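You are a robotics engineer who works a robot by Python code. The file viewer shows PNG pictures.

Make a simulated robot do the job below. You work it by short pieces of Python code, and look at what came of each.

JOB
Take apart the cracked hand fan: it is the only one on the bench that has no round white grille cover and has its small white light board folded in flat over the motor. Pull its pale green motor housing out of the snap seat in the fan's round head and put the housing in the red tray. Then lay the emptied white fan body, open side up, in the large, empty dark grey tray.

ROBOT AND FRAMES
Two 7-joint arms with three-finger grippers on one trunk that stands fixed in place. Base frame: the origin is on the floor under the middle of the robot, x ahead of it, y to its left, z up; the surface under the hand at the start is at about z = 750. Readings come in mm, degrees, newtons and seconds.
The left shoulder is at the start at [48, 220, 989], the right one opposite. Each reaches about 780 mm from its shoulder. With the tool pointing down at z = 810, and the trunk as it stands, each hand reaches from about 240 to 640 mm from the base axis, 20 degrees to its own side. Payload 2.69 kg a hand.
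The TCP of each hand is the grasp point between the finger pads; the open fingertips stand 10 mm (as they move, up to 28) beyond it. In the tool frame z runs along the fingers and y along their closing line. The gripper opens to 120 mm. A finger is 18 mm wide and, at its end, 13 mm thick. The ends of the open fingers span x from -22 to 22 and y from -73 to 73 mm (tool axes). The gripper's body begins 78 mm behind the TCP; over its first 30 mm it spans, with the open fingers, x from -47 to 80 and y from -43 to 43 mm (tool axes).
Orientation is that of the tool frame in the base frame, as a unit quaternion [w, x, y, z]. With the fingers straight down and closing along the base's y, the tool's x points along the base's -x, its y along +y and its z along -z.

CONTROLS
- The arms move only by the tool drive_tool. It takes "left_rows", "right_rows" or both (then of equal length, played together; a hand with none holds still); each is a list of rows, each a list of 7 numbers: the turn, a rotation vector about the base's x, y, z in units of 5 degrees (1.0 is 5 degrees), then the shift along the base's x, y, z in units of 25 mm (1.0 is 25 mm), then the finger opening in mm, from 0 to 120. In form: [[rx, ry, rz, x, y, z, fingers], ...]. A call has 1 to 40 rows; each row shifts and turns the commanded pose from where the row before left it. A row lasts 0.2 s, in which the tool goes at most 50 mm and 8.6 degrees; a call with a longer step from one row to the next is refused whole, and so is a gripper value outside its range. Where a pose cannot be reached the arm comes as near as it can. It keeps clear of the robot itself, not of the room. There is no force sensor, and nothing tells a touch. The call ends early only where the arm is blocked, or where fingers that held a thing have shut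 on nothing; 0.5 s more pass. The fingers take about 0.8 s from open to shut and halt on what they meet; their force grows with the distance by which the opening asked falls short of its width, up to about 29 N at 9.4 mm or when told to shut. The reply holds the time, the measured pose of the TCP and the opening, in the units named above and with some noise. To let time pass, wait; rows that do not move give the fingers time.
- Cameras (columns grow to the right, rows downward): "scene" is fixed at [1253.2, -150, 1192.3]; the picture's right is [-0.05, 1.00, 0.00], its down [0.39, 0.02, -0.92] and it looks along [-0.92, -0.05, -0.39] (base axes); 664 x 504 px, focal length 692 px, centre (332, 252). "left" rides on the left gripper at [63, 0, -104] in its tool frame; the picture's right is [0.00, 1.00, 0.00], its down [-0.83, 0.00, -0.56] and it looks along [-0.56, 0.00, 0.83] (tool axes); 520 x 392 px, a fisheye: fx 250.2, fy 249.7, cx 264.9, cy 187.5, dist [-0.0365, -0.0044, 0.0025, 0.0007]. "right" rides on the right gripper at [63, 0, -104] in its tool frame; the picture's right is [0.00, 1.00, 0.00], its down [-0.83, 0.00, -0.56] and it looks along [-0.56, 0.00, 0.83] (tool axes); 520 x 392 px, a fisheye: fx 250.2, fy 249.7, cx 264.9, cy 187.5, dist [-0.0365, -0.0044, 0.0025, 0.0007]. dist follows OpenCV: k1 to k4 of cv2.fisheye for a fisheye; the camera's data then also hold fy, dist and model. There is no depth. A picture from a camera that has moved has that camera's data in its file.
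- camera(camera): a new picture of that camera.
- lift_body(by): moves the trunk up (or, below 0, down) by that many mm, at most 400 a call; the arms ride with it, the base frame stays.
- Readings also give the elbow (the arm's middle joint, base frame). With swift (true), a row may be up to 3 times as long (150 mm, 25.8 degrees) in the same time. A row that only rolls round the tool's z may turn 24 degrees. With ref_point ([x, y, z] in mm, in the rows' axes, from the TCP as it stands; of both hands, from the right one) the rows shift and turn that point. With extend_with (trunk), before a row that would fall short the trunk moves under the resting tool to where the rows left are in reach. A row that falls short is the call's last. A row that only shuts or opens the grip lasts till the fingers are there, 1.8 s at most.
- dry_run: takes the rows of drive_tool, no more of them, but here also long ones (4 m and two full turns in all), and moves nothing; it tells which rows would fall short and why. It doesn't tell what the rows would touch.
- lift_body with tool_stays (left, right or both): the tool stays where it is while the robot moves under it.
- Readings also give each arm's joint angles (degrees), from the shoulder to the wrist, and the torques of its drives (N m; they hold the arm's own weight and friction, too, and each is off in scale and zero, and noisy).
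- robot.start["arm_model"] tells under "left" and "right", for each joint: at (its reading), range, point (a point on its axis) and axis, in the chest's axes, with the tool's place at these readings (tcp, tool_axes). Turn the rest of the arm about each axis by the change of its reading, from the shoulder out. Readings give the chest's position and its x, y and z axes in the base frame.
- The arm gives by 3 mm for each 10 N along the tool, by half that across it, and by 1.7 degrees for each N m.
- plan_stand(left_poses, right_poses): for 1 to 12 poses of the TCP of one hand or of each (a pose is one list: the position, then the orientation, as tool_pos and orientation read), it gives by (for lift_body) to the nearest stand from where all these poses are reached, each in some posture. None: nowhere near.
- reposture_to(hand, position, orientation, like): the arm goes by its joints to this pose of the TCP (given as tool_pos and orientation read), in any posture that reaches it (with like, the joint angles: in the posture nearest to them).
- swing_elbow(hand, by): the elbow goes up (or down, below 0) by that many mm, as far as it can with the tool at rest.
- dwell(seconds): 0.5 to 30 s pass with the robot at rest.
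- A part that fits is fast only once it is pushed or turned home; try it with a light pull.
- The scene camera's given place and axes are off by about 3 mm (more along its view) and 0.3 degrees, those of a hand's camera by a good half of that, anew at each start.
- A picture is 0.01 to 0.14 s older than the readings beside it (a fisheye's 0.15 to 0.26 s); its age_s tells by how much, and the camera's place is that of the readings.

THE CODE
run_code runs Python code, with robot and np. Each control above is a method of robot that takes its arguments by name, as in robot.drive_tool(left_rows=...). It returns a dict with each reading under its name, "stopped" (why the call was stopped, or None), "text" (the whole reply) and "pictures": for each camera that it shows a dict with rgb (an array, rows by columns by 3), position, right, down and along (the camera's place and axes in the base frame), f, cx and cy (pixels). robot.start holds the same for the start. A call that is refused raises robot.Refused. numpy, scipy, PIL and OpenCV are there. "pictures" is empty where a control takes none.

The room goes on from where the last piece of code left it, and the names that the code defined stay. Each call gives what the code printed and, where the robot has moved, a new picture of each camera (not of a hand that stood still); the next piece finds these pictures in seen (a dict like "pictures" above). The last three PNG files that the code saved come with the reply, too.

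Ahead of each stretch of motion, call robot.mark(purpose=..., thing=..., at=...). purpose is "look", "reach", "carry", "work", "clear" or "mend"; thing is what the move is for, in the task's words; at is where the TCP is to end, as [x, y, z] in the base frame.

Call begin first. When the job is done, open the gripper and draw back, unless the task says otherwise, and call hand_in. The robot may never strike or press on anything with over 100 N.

Request:
begin()

```text
The code runs in /workdir/runs/start0.
time_s: 0.0
left_tool_pos: [343.9, 6.4, 1045.4]
left_orientation: [0.001, 0.0, 1.0, -0.001]
left_width: 120.0
left_joint angles: [169.6, 10.2, 73.4, 83.0, -36.4, -94.1, 66.5]
left_joint torques: [9.74, 3.47, 4.06, -4.89, -0.08, -0.06, -0.05]
left_elbow: [222.2, 247.8, 1225.8]
right_tool_pos: [397.8, -362.7, 1077.4]
right_orientation: [0.001, 0.0, 1.0, 0.0]
right_width: 120.1
right_joint angles: [169.6, -14.2, -66.2, 71.0, 38.4, -102.3, -51.0]
right_joint torques: [8.67, -2.3, -3.14, -3.47, -0.09, 0.03, -0.01]
right_elbow: [222.4, -173.3, 1219.1]
trunk travel left (down, up): [-359.0, 79.0]
chest position: [29.0, -1.0, 996.9]
chest axes: [[0.9093, 0.0, -0.4162], [0.0, 1.0, 0.0], [0.4162, 0.0, 0.9093]]
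at 0 s; pictures: scene, right, left
```

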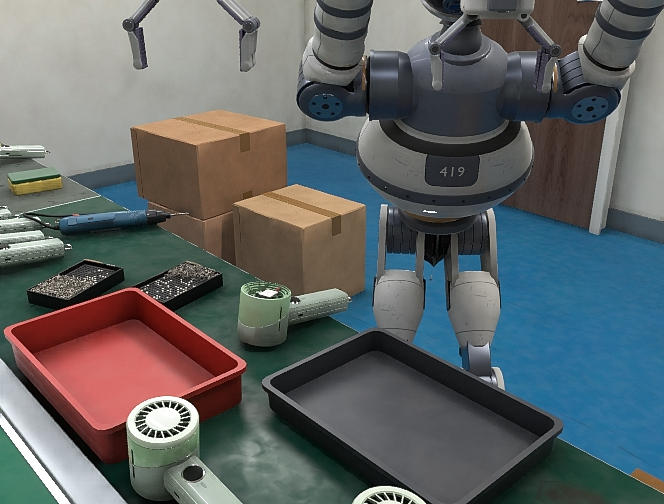

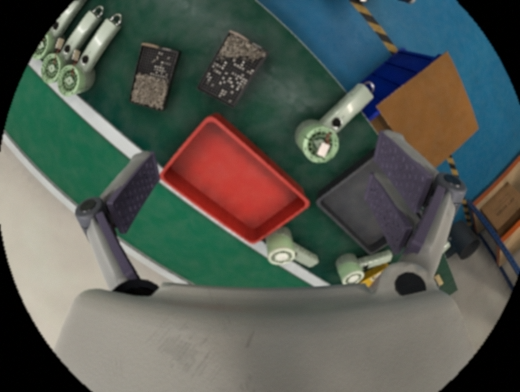

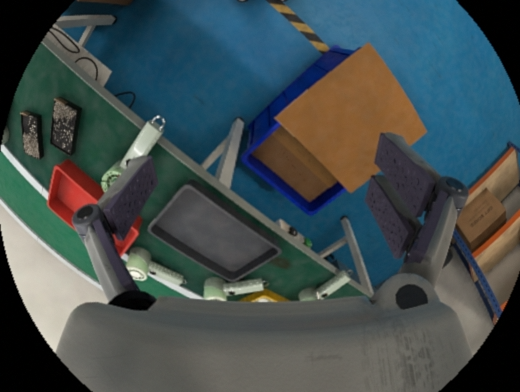

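```python
import numpy as np, cv2
from PIL import Image
S=robot.start
print(S.keys())
for k,p in S['pictures'].items():
    print(k,{a:b for a,b in p.items() if a!='rgb'})
print(S['arm_model'])
def crop(p,box,s,name):
    im=Image.fromarray(np.asarray(p['rgb']).astype(np.uint8)).crop(box)
    im=im.resize((im.width*s,im.height*s),Image.BICUBIC); im.save(name)
crop(S['pictures']['scene'],(220,260,370,370),7,'a.png')
crop(S['pictures']['right'],(280,70,390,180),8,'b.png')
crop(S['pictures']['left'],(80,100,190,210),8,'c.png')
```

```text
dict_keys(['stopped', 'text', 'time_s', 'left_tool_pos', 'left_orientation', 'left_width', 'left_joint angles', 'left_joint torques', 'left_elbow', 'right_tool_pos', 'right_orientation', 'right_width', 'right_joint angles', 'right_joint torques', 'right_elbow', 'trunk travel left (down, up)', 'chest position', 'chest axes', 'pictures', 'arm_model'])
scene {'position': array([1253.2, -150. , 1192.3]), 'right': array([-0.0498,  0.9988,  0.    ]), 'down': array([ 0.3916,  0.0195, -0.9199]), 'along': array([-0.9188, -0.0458, -0.392 ]), 'f': 692.4, 'cx': 332.0, 'cy': 252.0, 'age_s': 0.034}
right {'position': array([ 336.1, -362.2, 1183.1]), 'right': array([-0.0044,  1.    ,  0.001 ]), 'down': array([0.8302, 0.0031, 0.5573]), 'along': array([ 0.5573,  0.0033, -0.8303]), 'f': 250.2, 'cx': 264.9, 'cy': 187.5, 'fy': 249.7, 'dist': array([-0.0365, -0.0044,  0.0025,  0.0007]), 'model': 'fisheye', 'age_s': 0.233}
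left {'position': array([ 280.9,    7.9, 1149.5]), 'right': array([ 4.2e-03,  1.0e+00, -6.0e-04]), 'down': array([ 0.8309, -0.0031,  0.5565]), 'along': array([ 0.5565, -0.0028, -0.8309]), 'f': 250.2, 'cx': 264.9, 'cy': 187.5, 'fy': 249.7, 'dist': array([-0.0365, -0.0044,  0.0025,  0.0007]), 'model': 'fisheye', 'age_s': 0.223}
{'left': {'at': [169.6, 10.16, 73.36, 83.0, -36.38, -94.11, 66.48], 'range': [[-66.0, 170.0], [-23.0, 147.0], [-147.0, 147.0], [2.0, 144.0], [-164.0, 164.0], [-115.0, 115.0], [-172.0, 172.0]], 'point': [[20.0, 154.2, 0.0], [20.0, 220.2, 0.0], [35.5, 235.6, 84.6], [80.6, 244.9, 285.2], [113.0, 174.4, 331.9], [173.6, 7.3, 374.3], [196.6, 7.2, 324.3]], 'axis': [[0.0, -1.0, 0.0], [-0.9836, 0.0, 0.1806], [-0.1778, -0.1764, -0.9681], [0.9332, 0.2819, -0.2227], [-0.3316, 0.9145, -0.2318], [-0.8334, -0.3991, -0.3823], [-0.4172, 0.0007, 0.9088]], 'slides': [False, False, False, False, False, False, False], 'tcp': [265.6, 7.1, 174.0], 'tool_axes': [[-0.9088, 0.0, -0.4172], [0.0003, 1.0, -0.0006], [0.4172, -0.0007, -0.9088]]}, 'right': {'at': [169.6, -14.23, -66.22, 71.04, 38.41, -102.27, -50.98], 'range': [[-66.0, 170.0], [-23.0, 147.0], [-147.0, 147.0], [2.0, 144.0], [-164.0, 164.0], [-115.0, 115.0], [-172.0, 172.0]], 'point': [[20.0, -154.2, 0.0], [20.0, -220.2, 0.0], [35.3, -198.8, 83.3], [83.4, -173.8, 281.8], [124.5, -224.3, 344.7], [210.4, -363.1, 427.0], [233.4, -363.1, 377.0]], 'axis': [[0.0, -1.0, 0.0], [0.9836, 0.0, -0.1806], [0.175, 0.2457, 0.9534], [0.8822, 0.3908, -0.2627], [0.4703, -0.759, 0.4502], [-0.7058, -0.6297, -0.3244], [0.4176, -0.0001, -0.9086]], 'slides': [False, False, False, False, False, False, False], 'tcp': [302.5, -363.1, 226.7], 'tool_axes': [[-0.9086, -0.0002, -0.4176], [-0.0001, 1.0, -0.0002], [0.4176, -0.0001, -0.9086]]}}
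at 0 s; pictures: a.png, b.png, c.png
```

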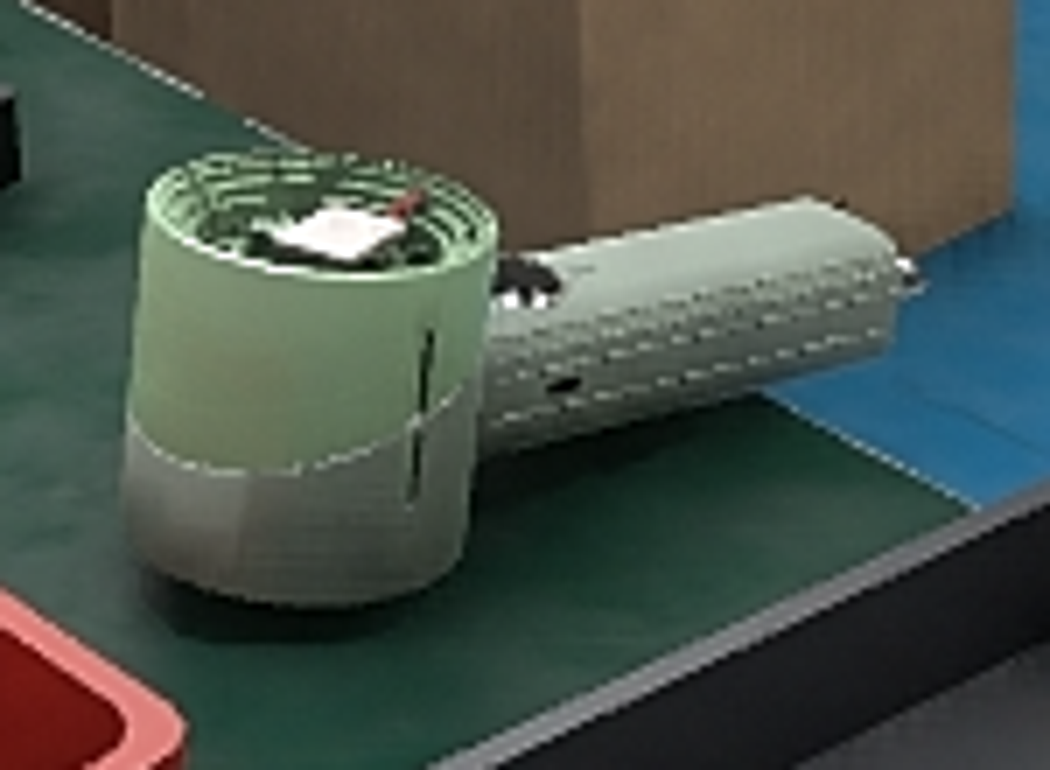

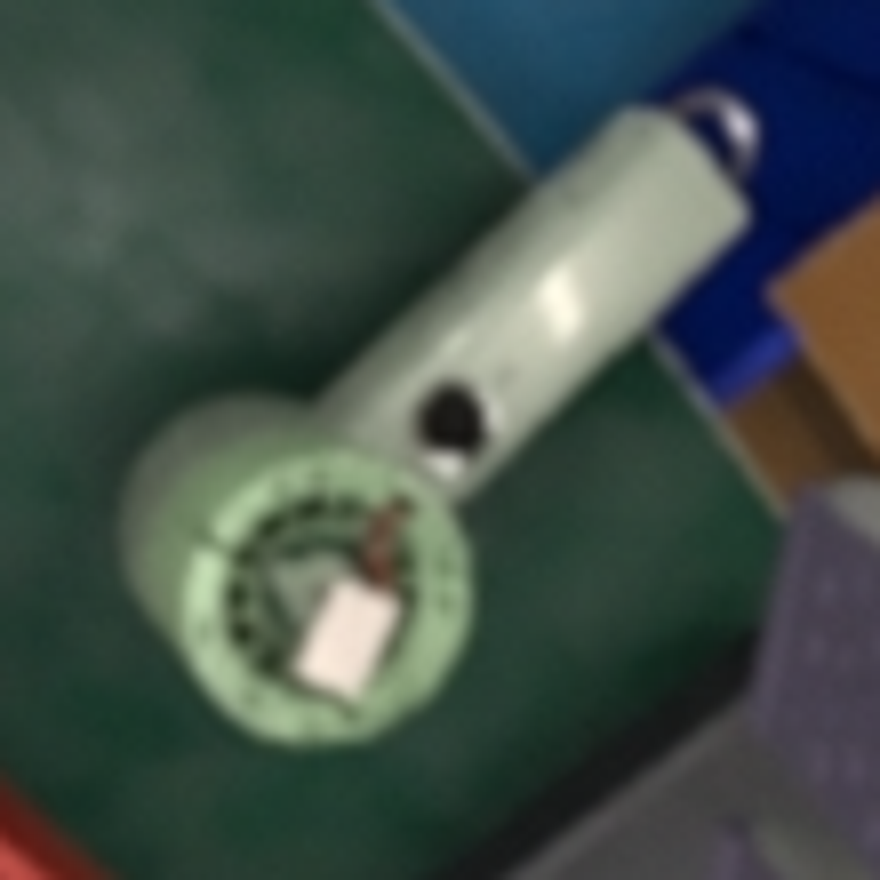

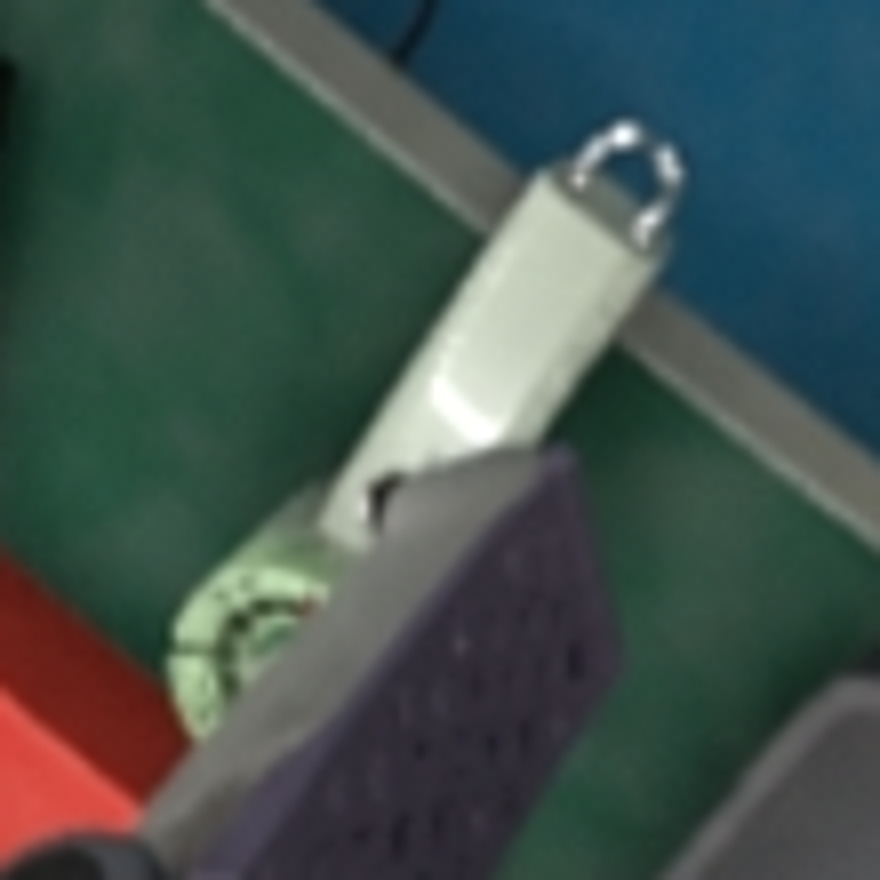

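```python
from scipy.spatial.transform import Rotation as R
def ray(p,u,v):
    if p.get('model')=='fisheye':
        K=np.array([[p['f'],0,p['cx']],[0,p['fy'],p['cy']],[0,0,1.]])
        xd=(u-p['cx'])/p['f']; yd=(v-p['cy'])/p['fy']; td=np.hypot(xd,yd); t=td
        k=p['dist']
        for i in range(20):
            t=td/(1+k[0]*t**2+k[1]*t**4+k[2]*t**6+k[3]*t**8)
        d=np.array([xd/td*np.sin(t),yd/td*np.sin(t),np.cos(t)])
    else:
        d=np.array([(u-p['cx'])/p['f'],(v-p['cy'])/p['f'],1.])
    d=d[0]*p['right']+d[1]*p['down']+d[2]*p['along']
    return np.array(p['position'],float),d/np.linalg.norm(d)
def proj(p,X):
    X=np.atleast_2d(X)-p['position']
    x=X@p['right'];y=X@p['down'];z=X@p['along']
    if p.get('model')=='fisheye':
        r=np.hypot(x,y)+1e-9;t=np.arctan2(r,z);k=p['dist']
        td=t*(1+k[0]*t**2+k[1]*t**4+k[2]*t**6+k[3]*t**8)
        return np.c_[p['cx']+p['f']*td*x/r,p['cy']+p['fy']*td*y/r]
    return np.c_[p['cx']+p['f']*x/z,p['cy']+p['f']*y/z]
def onz(p,u,v,z):
    o,d=ray(p,u,v);return o+d*(z-o[2])/d[2]
def tri(*obs):
    A=np.zeros((3,3));b=np.zeros(3);rs=[]
    for p,u,v in obs:
        o,d=ray(p,u,v);M=np.eye(3)-np.outer(d,d);A+=M;b+=M@o;rs.append((o,M))
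    X=np.linalg.solve(A,b)
    return X.round(1),[round(float(np.linalg.norm(M@(X-o))),1) for o,M in rs]
P0=S['pictures'];sc,rc,lc=P0['scene'],P0['right'],P0['left']
def A(x,y):return (sc,220+x/7-.5,260+y/7-.5)
def B(x,y):return (rc,280+x/8-.5,70+y/8-.5)
def C(x,y):return (lc,80+x/8-.5,100+y/8-.5)
print('board',tri(A(338,232),B(346,640)))
print('top centre',tri(A(322,215),B(328,598)))
print('button',tri(A(520,275),B(450,420),C(392,500)))
print('ring end',tri(B(740,110),C(655,140)))
print('end top',tri(A(850,215),B(690,150),C(600,220)))
for n,(a,b) in dict(red1=((134,288),(213,113)),red2=((247,365),(311,204)),red3=((103,432),(251,245)),red4=((3,331),(159,174)),g1=((262,381),(316,202)),).items():
    print(n,tri((sc,*a),(rc,*b)))
for n,(a,b) in dict(g1=((262,381),(148,229)),g2=((378,327),(186,183)),g3=((563,424),(282,251))).items():
    print(n,tri((sc,*a),(lc,*b)))
crop(sc,(0,0,664,504),2,'a.png');crop(rc,(0,0,520,392),3,'b.png');crop(lc,(0,0,520,392),3,'c.png')
```

```text
board (array([ 505.6, -265.8,  818. ]), [0.6, 0.6])
top centre (array([ 496.8, -270. ,  816.8]), [0.8, 0.8])
button (array([ 465.2, -240.3,  790.1]), [2.0, 1.4, 1.1])
ring end (array([ 395.2, -170.3,  759.8]), [0.2, 0.2])
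end top (array([ 406. , -182.4,  772.2]), [3.1, 4.6, 3.0])
red1 (array([ 452. , -447.6,  793.5]), [1.7, 1.7])
red2 (array([ 634.3, -270. ,  797.1]), [0.5, 0.5])
red3 (array([ 750.3, -387.4,  796.3]), [4.2, 4.2])
red4 (array([ 568. , -567.2,  791.8]), [0.3, 0.3])
g1 (array([ 640.8, -255.1,  781.8]), [0.8, 0.8])
g1 (array([ 638.7, -254.7,  780.6]), [0.1, 0.1])
g2 (array([ 516.8, -133.6,  781.7]), [2.7, 2.7])
g3 (array([697.2,  43.8, 780.6]), [0.1, 0.1])
at 0 s; pictures: a.png, b.png, c.png
```

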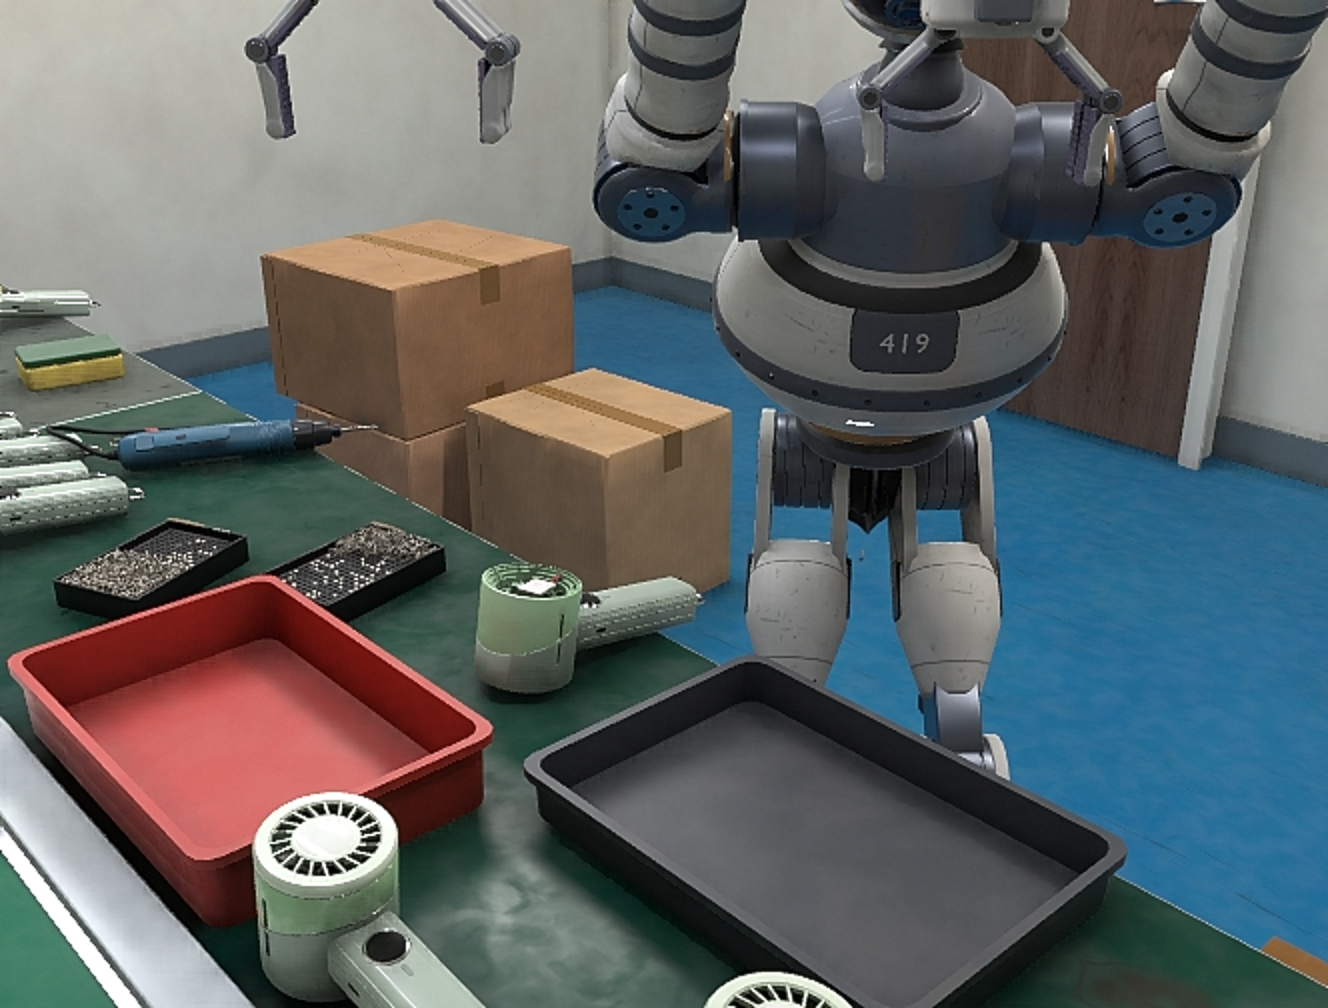

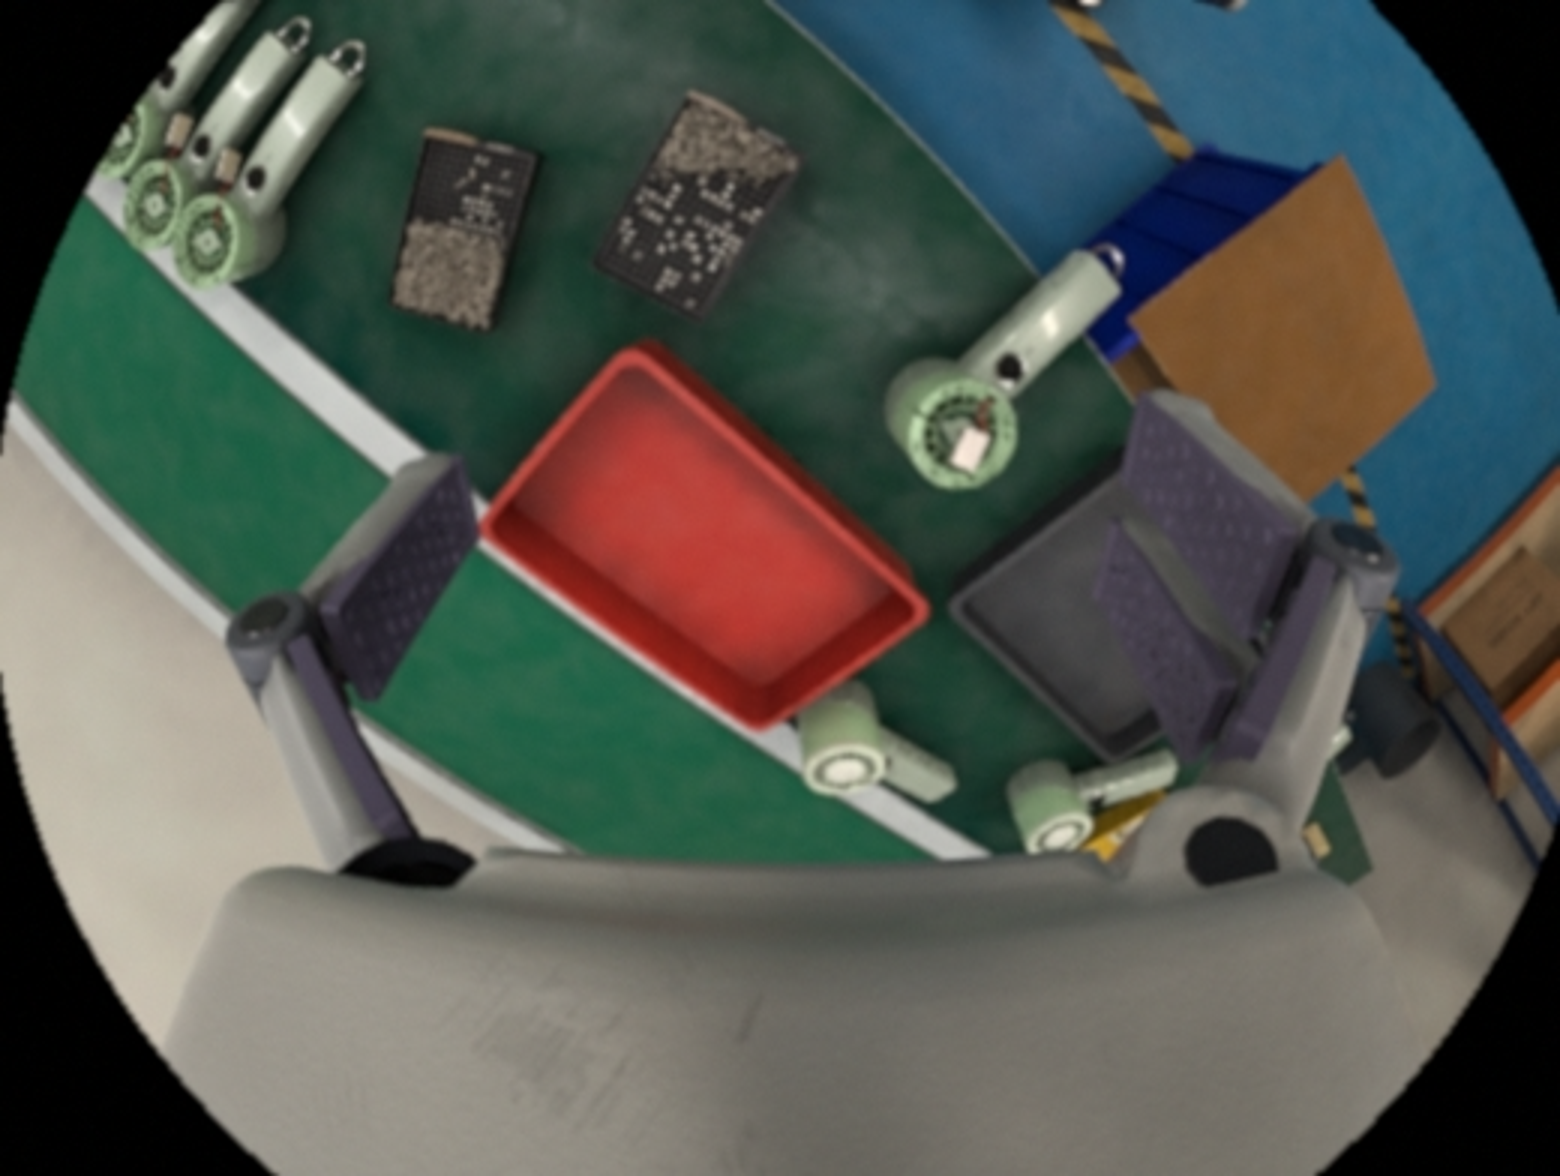

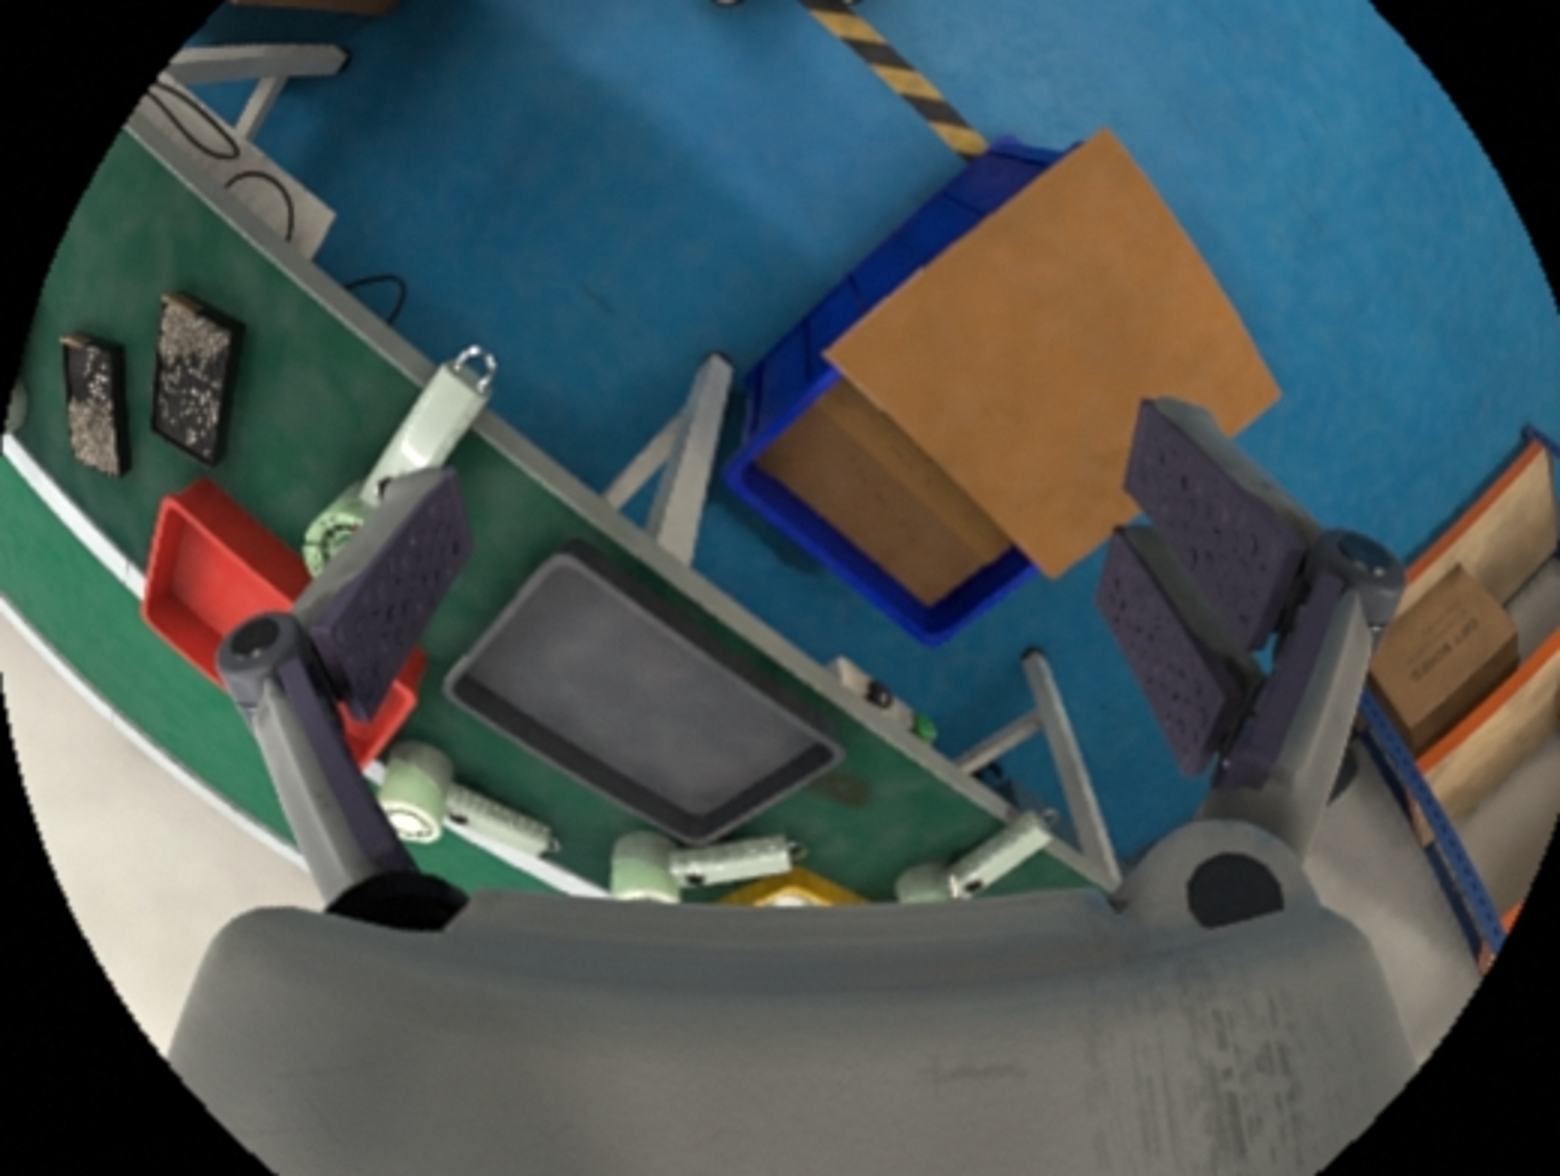

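```python
def avg(cam,n=6):
    ps=[robot.camera(camera=cam)['pictures'][cam] for i in range(n)]
    p=dict(ps[0]);p['rgb']=np.mean([q['rgb'].astype(float) for q in ps],0)
    for k in ['position','right','down','along']:
        p[k]=np.mean([q[k] for q in ps],0)
    return p
sc,rc,lc=avg('scene'),avg('right'),avg('left')
print(rc['position'],lc['position'])
def overlay(p,box,s,name,curves,gam=1.0):
    a=(255*(np.clip(np.asarray(p['rgb'],float),0,255)/255)**gam).astype(np.uint8)
    im=Image.fromarray(a).crop(box)
    im=np.array(im.resize((im.width*s,im.height*s),Image.BICUBIC))
    for c,col in curves:
        uv=(proj(p,np.array(c,float))+.5-np.array(box[:2]))*s
        for q in uv: cv2.circle(im,(int(q[0]),int(q[1])),1,col,-1)
    Image.fromarray(im).save(name)
def circ(x,y,z,r,n=60):
    t=np.linspace(0,2*np.pi,n,endpoint=False);return np.c_[x+r*np.cos(t),y+r*np.sin(t),np.full(n,z)]
def seg(a,b,n=25):return np.linspace(a,b,n)
def fanmodel(H,ang,ztop=816,zb=750,r=30.5,hw=16,h0=760,h1=789,L=127):
    h=np.array([np.cos(np.radians(ang)),np.sin(np.radians(ang)),0]);n=np.array([-h[1],h[0],0]);c=np.array([H[0],H[1],0.]);Z=np.array([0,0,1.])
    cur=[(circ(*H,ztop,r),(255,0,0)),(circ(*H,zb,r),(255,255,0))]
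    for s_ in(-1,1):
        for z,col in((h0,(0,255,255)),(h1,(255,0,255))):
            cur.append((seg(c+h*27+n*s_*hw+Z*z,c+h*L+n*s_*hw+Z*z),col))
    for z,col in((h0,(0,255,255)),(h1,(255,0,255))):cur.append((seg(c+h*L-n*hw+Z*z,c+h*L+n*hw+Z*z,10),col))
    return cur
m=fanmodel((497,-270),136)
overlay(sc,(220,260,370,370),7,'a.png',m);overlay(rc,(280,70,390,180),8,'b.png',m);overlay(lc,(80,100,190,210),8,'c.png',m)
```

```text
[ 336.1 -362.2 1183.1] [ 280.9    7.9 1149.5]
at 0 s; pictures: a.png, b.png, c.png
```

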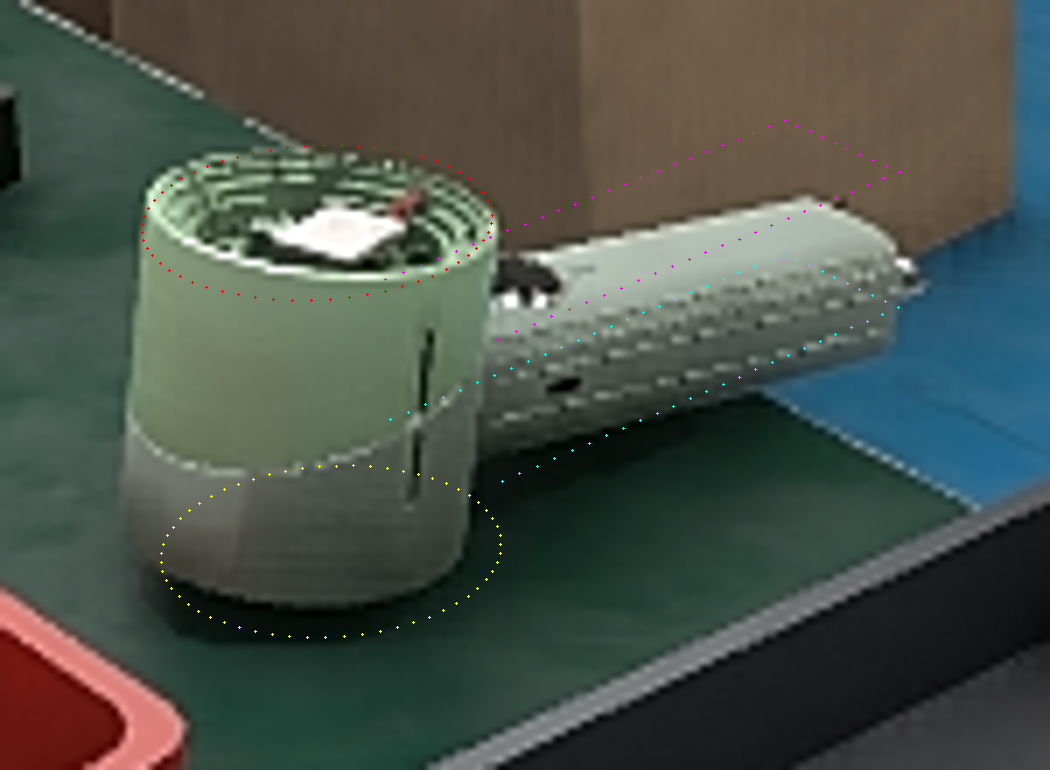

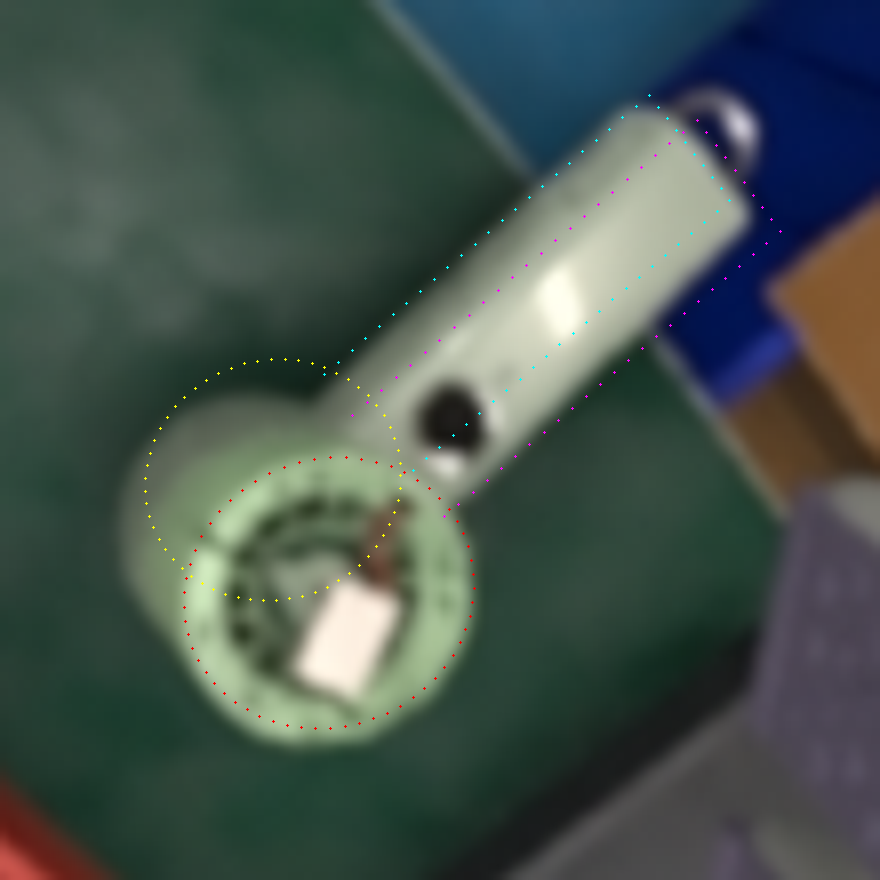

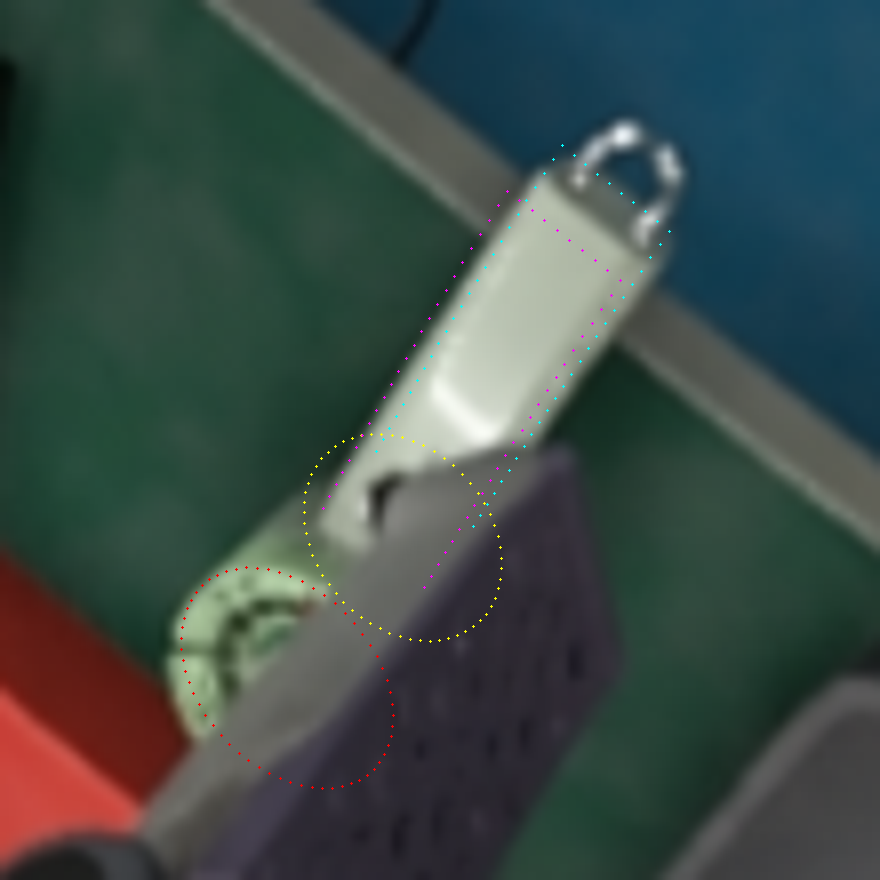

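```python
from scipy.optimize import least_squares
Z=np.array([0,0,1.])
def frame(ang,tilt,roll=0):
    h0=np.array([np.cos(np.radians(ang)),np.sin(np.radians(ang)),0]);n=np.array([-h0[1],h0[0],0]);t=np.radians(tilt)
    h=h0*np.cos(t)-Z*np.sin(t);a=Z*np.cos(t)+h0*np.sin(t)
    Rr=R.from_rotvec(h*np.radians(roll))
    return h,Rr.apply(n),Rr.apply(a)
def ring(c,h,n,r,N=60):
    t=np.linspace(0,2*np.pi,N,endpoint=False);return c+r*np.outer(np.cos(t),h)+r*np.outer(np.sin(t),n)
def dcurve(ob,c):
    p,u,v=ob;uv=proj(p,c);return np.min(np.linalg.norm(uv-[u,v],axis=1))
def daxis(ob,T,a):
    o,d=ray(*ob);n=np.cross(d,a);return abs((T-o)@n)/np.linalg.norm(n)
rim=[A(146,203),A(499,238),A(300,151),A(355,281),A(200,160),A(420,174),A(220,258),A(450,272),B(181,600),B(476,600),B(320,746),B(330,448),B(225,706),B(430,696),B(228,492),C(168,660),C(200,738),C(195,592),C(260,568)]
side=[A(141,250),A(133,350),A(125,450),A(495,270),A(484,380),A(472,490),B(150,625),C(235,540)]
def res(x):
    T=x[:3];h,n,a=frame(x[3],x[4]);c=ring(T,h,n,x[5],1500)
    r=[dcurve(o,c) for o in rim]+[(daxis(o,T,a)-x[5])/1.3 for o in side]
    Pb=T+h*x[6]-a*x[7];Pr=T+h*x[8]-a*x[9]
    for o in [A(520,275),B(450,420)]: r+=list(proj(o[0],Pb)[0]-o[1:])
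    for o in [B(740,110),C(657,140)]: r+=list(proj(o[0],Pr)[0]-o[1:])
    return r
f=least_squares(res,[497,-270,817,136,8,31,45,25,148,38],diff_step=1e-4);print(f.x.round(1),np.round(f.fun,1))
def fan2(T,ang,tilt,r,Hh=64,hw=16,d1=24,d0=53,L=133,roll=0):
    h,n,a=frame(ang,tilt,roll);T=np.array(T)
    cur=[(ring(T,h,n,r),(255,0,0)),(ring(T-a*Hh,h,n,r),(255,255,0)),(ring(T-a*30,h,n,r),(0,0,255))]
    for d,col in((d0,(0,255,255)),(d1,(255,0,255))):
        for s_ in(-1,1):cur.append((seg(T+h*27+n*s_*hw-a*d,T+h*L+n*s_*hw-a*d),col))
        cur.append((seg(T+h*L-n*hw-a*d,T+h*L+n*hw-a*d,10),col))
    return cur
m=fan2(f.x[:3],*f.x[3:6])
overlay(sc,(220,260,370,370),7,'a.png',m,.7);overlay(rc,(280,70,390,180),8,'b.png',m);overlay(lc,(80,100,190,210),8,'c.png',m)
```

```text
[ 496.8 -269.3  817.2  135.7    9.8   31.6   47.2   19.7  149.6   32.9] [ 0.8  0.1  0.2  0.2  0.1  0.2  0.1  0.2  0.8  0.   0.4  0.2  0.2  0.1
  0.9  0.7  0.   0.2  1.3 -0.8 -0.9 -1.1 -0.2 -0.   0.1  1.4  1.4 -0.8
  0.3  1.3  0.  -0.   0.1 -0.1 -0.2]
at 0 s; pictures: a.png, b.png, c.png
```

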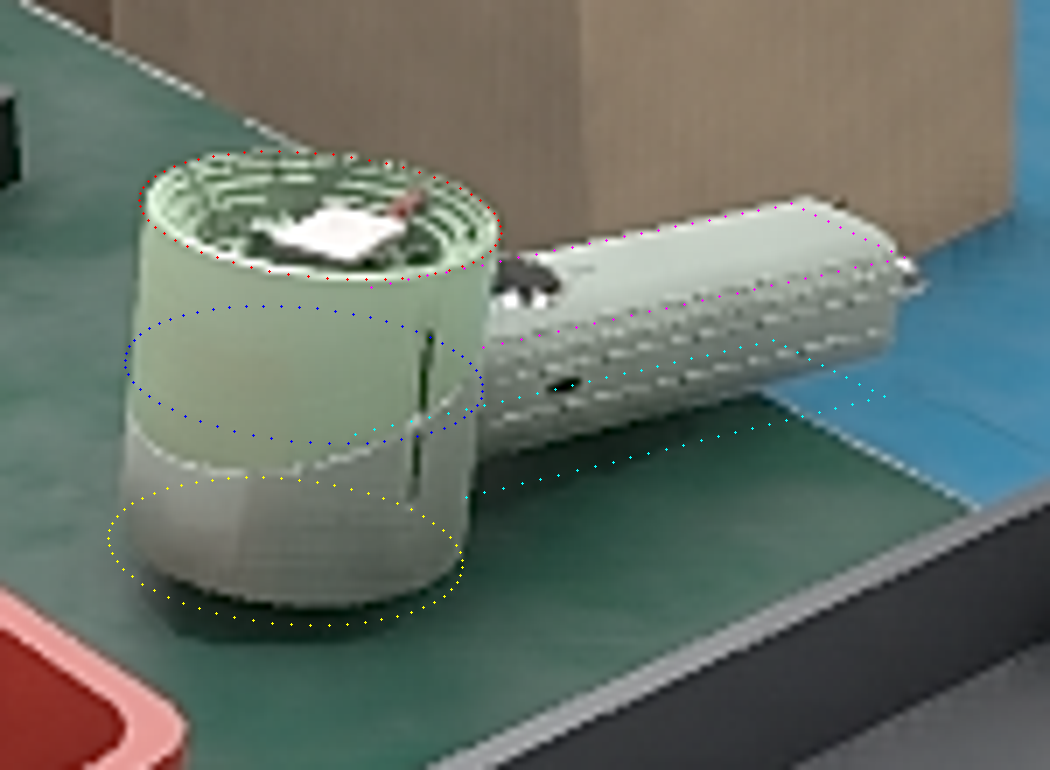

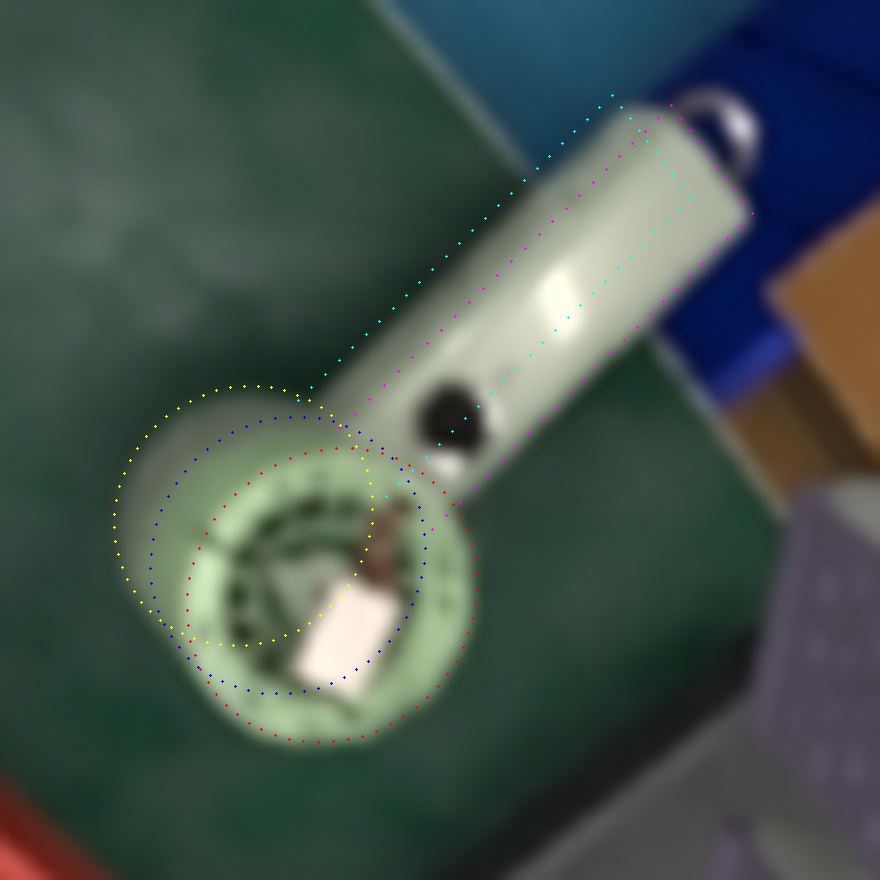

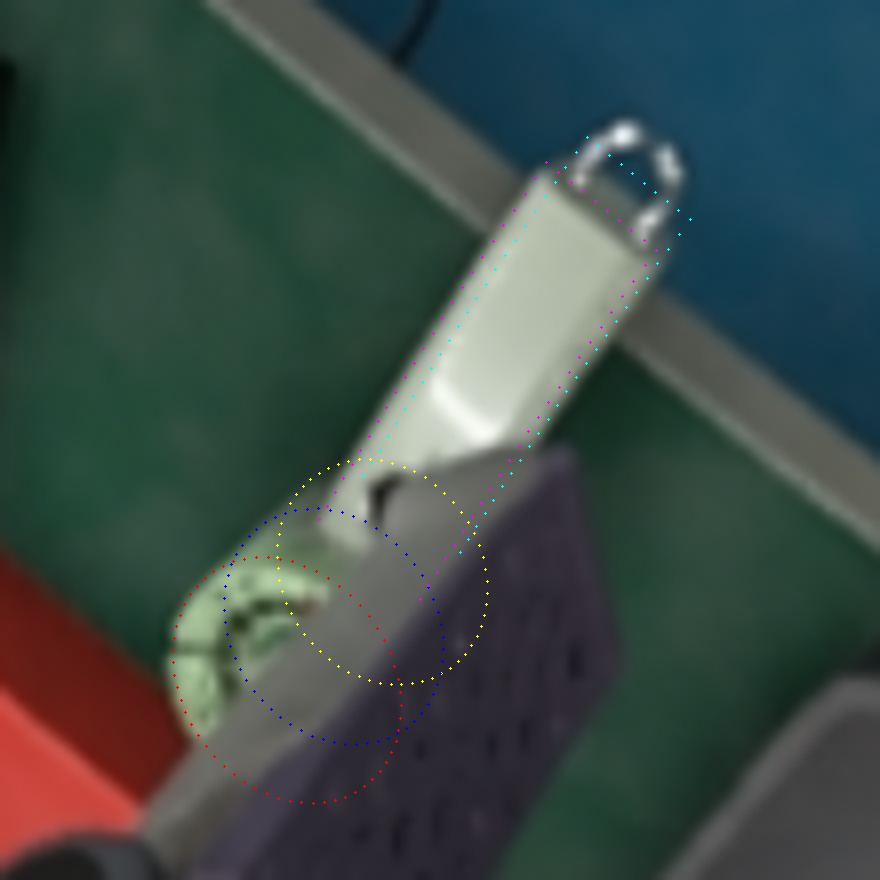

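```python
def Rq(q):return R.from_quat([q[1],q[2],q[3],q[0]])
def qR(r):
    q=r.as_quat();return [float(q[3]),float(q[0]),float(q[1]),float(q[2])]
def ori(xang,tilt):
    # tool x heads to xang; the wrist leans toward that side by tilt
    h0=np.array([np.cos(np.radians(xang)),np.sin(np.radians(xang)),0]);t=np.radians(tilt)
    z=-(np.cos(t)*Z+np.sin(t)*h0);x=np.cos(t)*h0-np.sin(t)*Z
    return R.from_matrix(np.c_[x,np.cross(z,x),z])
st=S
def pose(hand,s=None):
    s=s or st;return np.array(s[hand+'_tool_pos'],float),Rq(s[hand+'_orientation'])
def row(p0,r0,p1,r1,w):
    return [*map(float,np.degrees((r1*r0.inv()).as_rotvec())/5),*map(float,(np.array(p1)-p0)/25),float(w)]
def longrows(hand,wps):
    p,r=pose(hand);rows=[]
    for p1,r1,w in wps:
        rows.append(row(p,r,p1,r1,w));p,r=np.array(p1,float),r1
    return rows
T=np.array([496.8,-269.5,817.2]);h,n,a=frame(135.7,9.3)
RL=ori(135.7,25);cL=T+h*60-a*33;pL=cL-RL.apply([0,0,14]);print(cL,pL)
for xa,tl in[(-44.3,5),(-60,5),(-75,5),(135.7,-25)]:
    RR=ori(xa,tl);pR=T-a*15-RR.apply([0,0,13])
    d=robot.dry_run(right_rows=longrows('right',[(pR+[0,0,90],RR,90),(pR,RR,90),(pR+a*70,RR,90),([601,-418,880],RR,90),([601,-418,810],RR,90)]))
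    print(xa,tl,d['text'])
for xa in (180,195):
    RP=ori(xa,25)
    d=robot.dry_run(left_rows=longrows('left',[(pL-RL.apply([0,0,80]),RL,60),(pL,RL,60),(pL+[0,0,70],RL,60),([650,-105,860],RP,60),([650,-105,792],RP,60)]))
    print(xa,d['text'])
    print(robot.plan_stand(left_poses=[[*map(float,pL),*qR(RL)],[650,-105,860,*qR(RP)],[650,-105,792,*qR(RP)]])['text'])
crop(sc,(250,310,580,504),4,'a.png');crop(sc,(400,0,600,110),5,'b.png');crop(sc,(100,0,300,110),5,'c.png')
```

```text
[ 458.23960853 -231.87049009  774.93753209] [ 454.00510106 -227.73820734  787.62584111]
-44.3 5 right hand would fall short: row 4, 5 (row 4: the arm is stretched; short by 69.0 mm and 0.0 degrees; no clear posture reaches the last pose from here; it does with the tool turned by [0.0, -30.0, -2.0] degrees about the base axes; with extend_with the robot looks for a place from which the rows are in reach)
-60 5 right hand would fall short: row 4, 5 (row 4: the arm is stretched; short by 62.0 mm and 0.0 degrees; no clear posture reaches the last pose from here; it does with the tool turned by [-8.0, -29.0, -2.0] degrees about the base axes; with extend_with the robot looks for a place from which the rows are in reach)
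-75 5 right hand would fall short: row 4, 5 (row 4: the arm is stretched; short by 58.0 mm and 0.0 degrees; no clear posture reaches the last pose from here; it does with the tool turned by [8.0, -29.0, -3.0] degrees about the base axes; with extend_with the robot looks for a place from which the rows are in reach)
135.7 -25 right hand would fall short: row 4, 5 (row 4: joint 6 at its end (1 is at the shoulder); short by 147.0 mm and 0.0 degrees; no clear posture reaches the last pose from here; with extend_with the robot looks for a place from which the rows are in reach)
180 left hand would fall short: row 4, 5 (row 4: the arm would meet the robot's body; short by 125.0 mm and 24.0 degrees; no clear posture reaches the last pose from here; it does with the tool turned by [-19.0, -21.0, -9.0] degrees about the base axes; with extend_with the robot looks for a place from which the rows are in reach)
by: None
195 left hand would fall short: row 4, 5 (row 4: the arm would meet the robot's body; short by 154.0 mm and 40.0 degrees; no clear posture reaches the last pose from here; with extend_with the robot looks for a place from which the rows are in reach)
by: None
at 0 s; pictures: scene, a.png, b.png, c.png
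```

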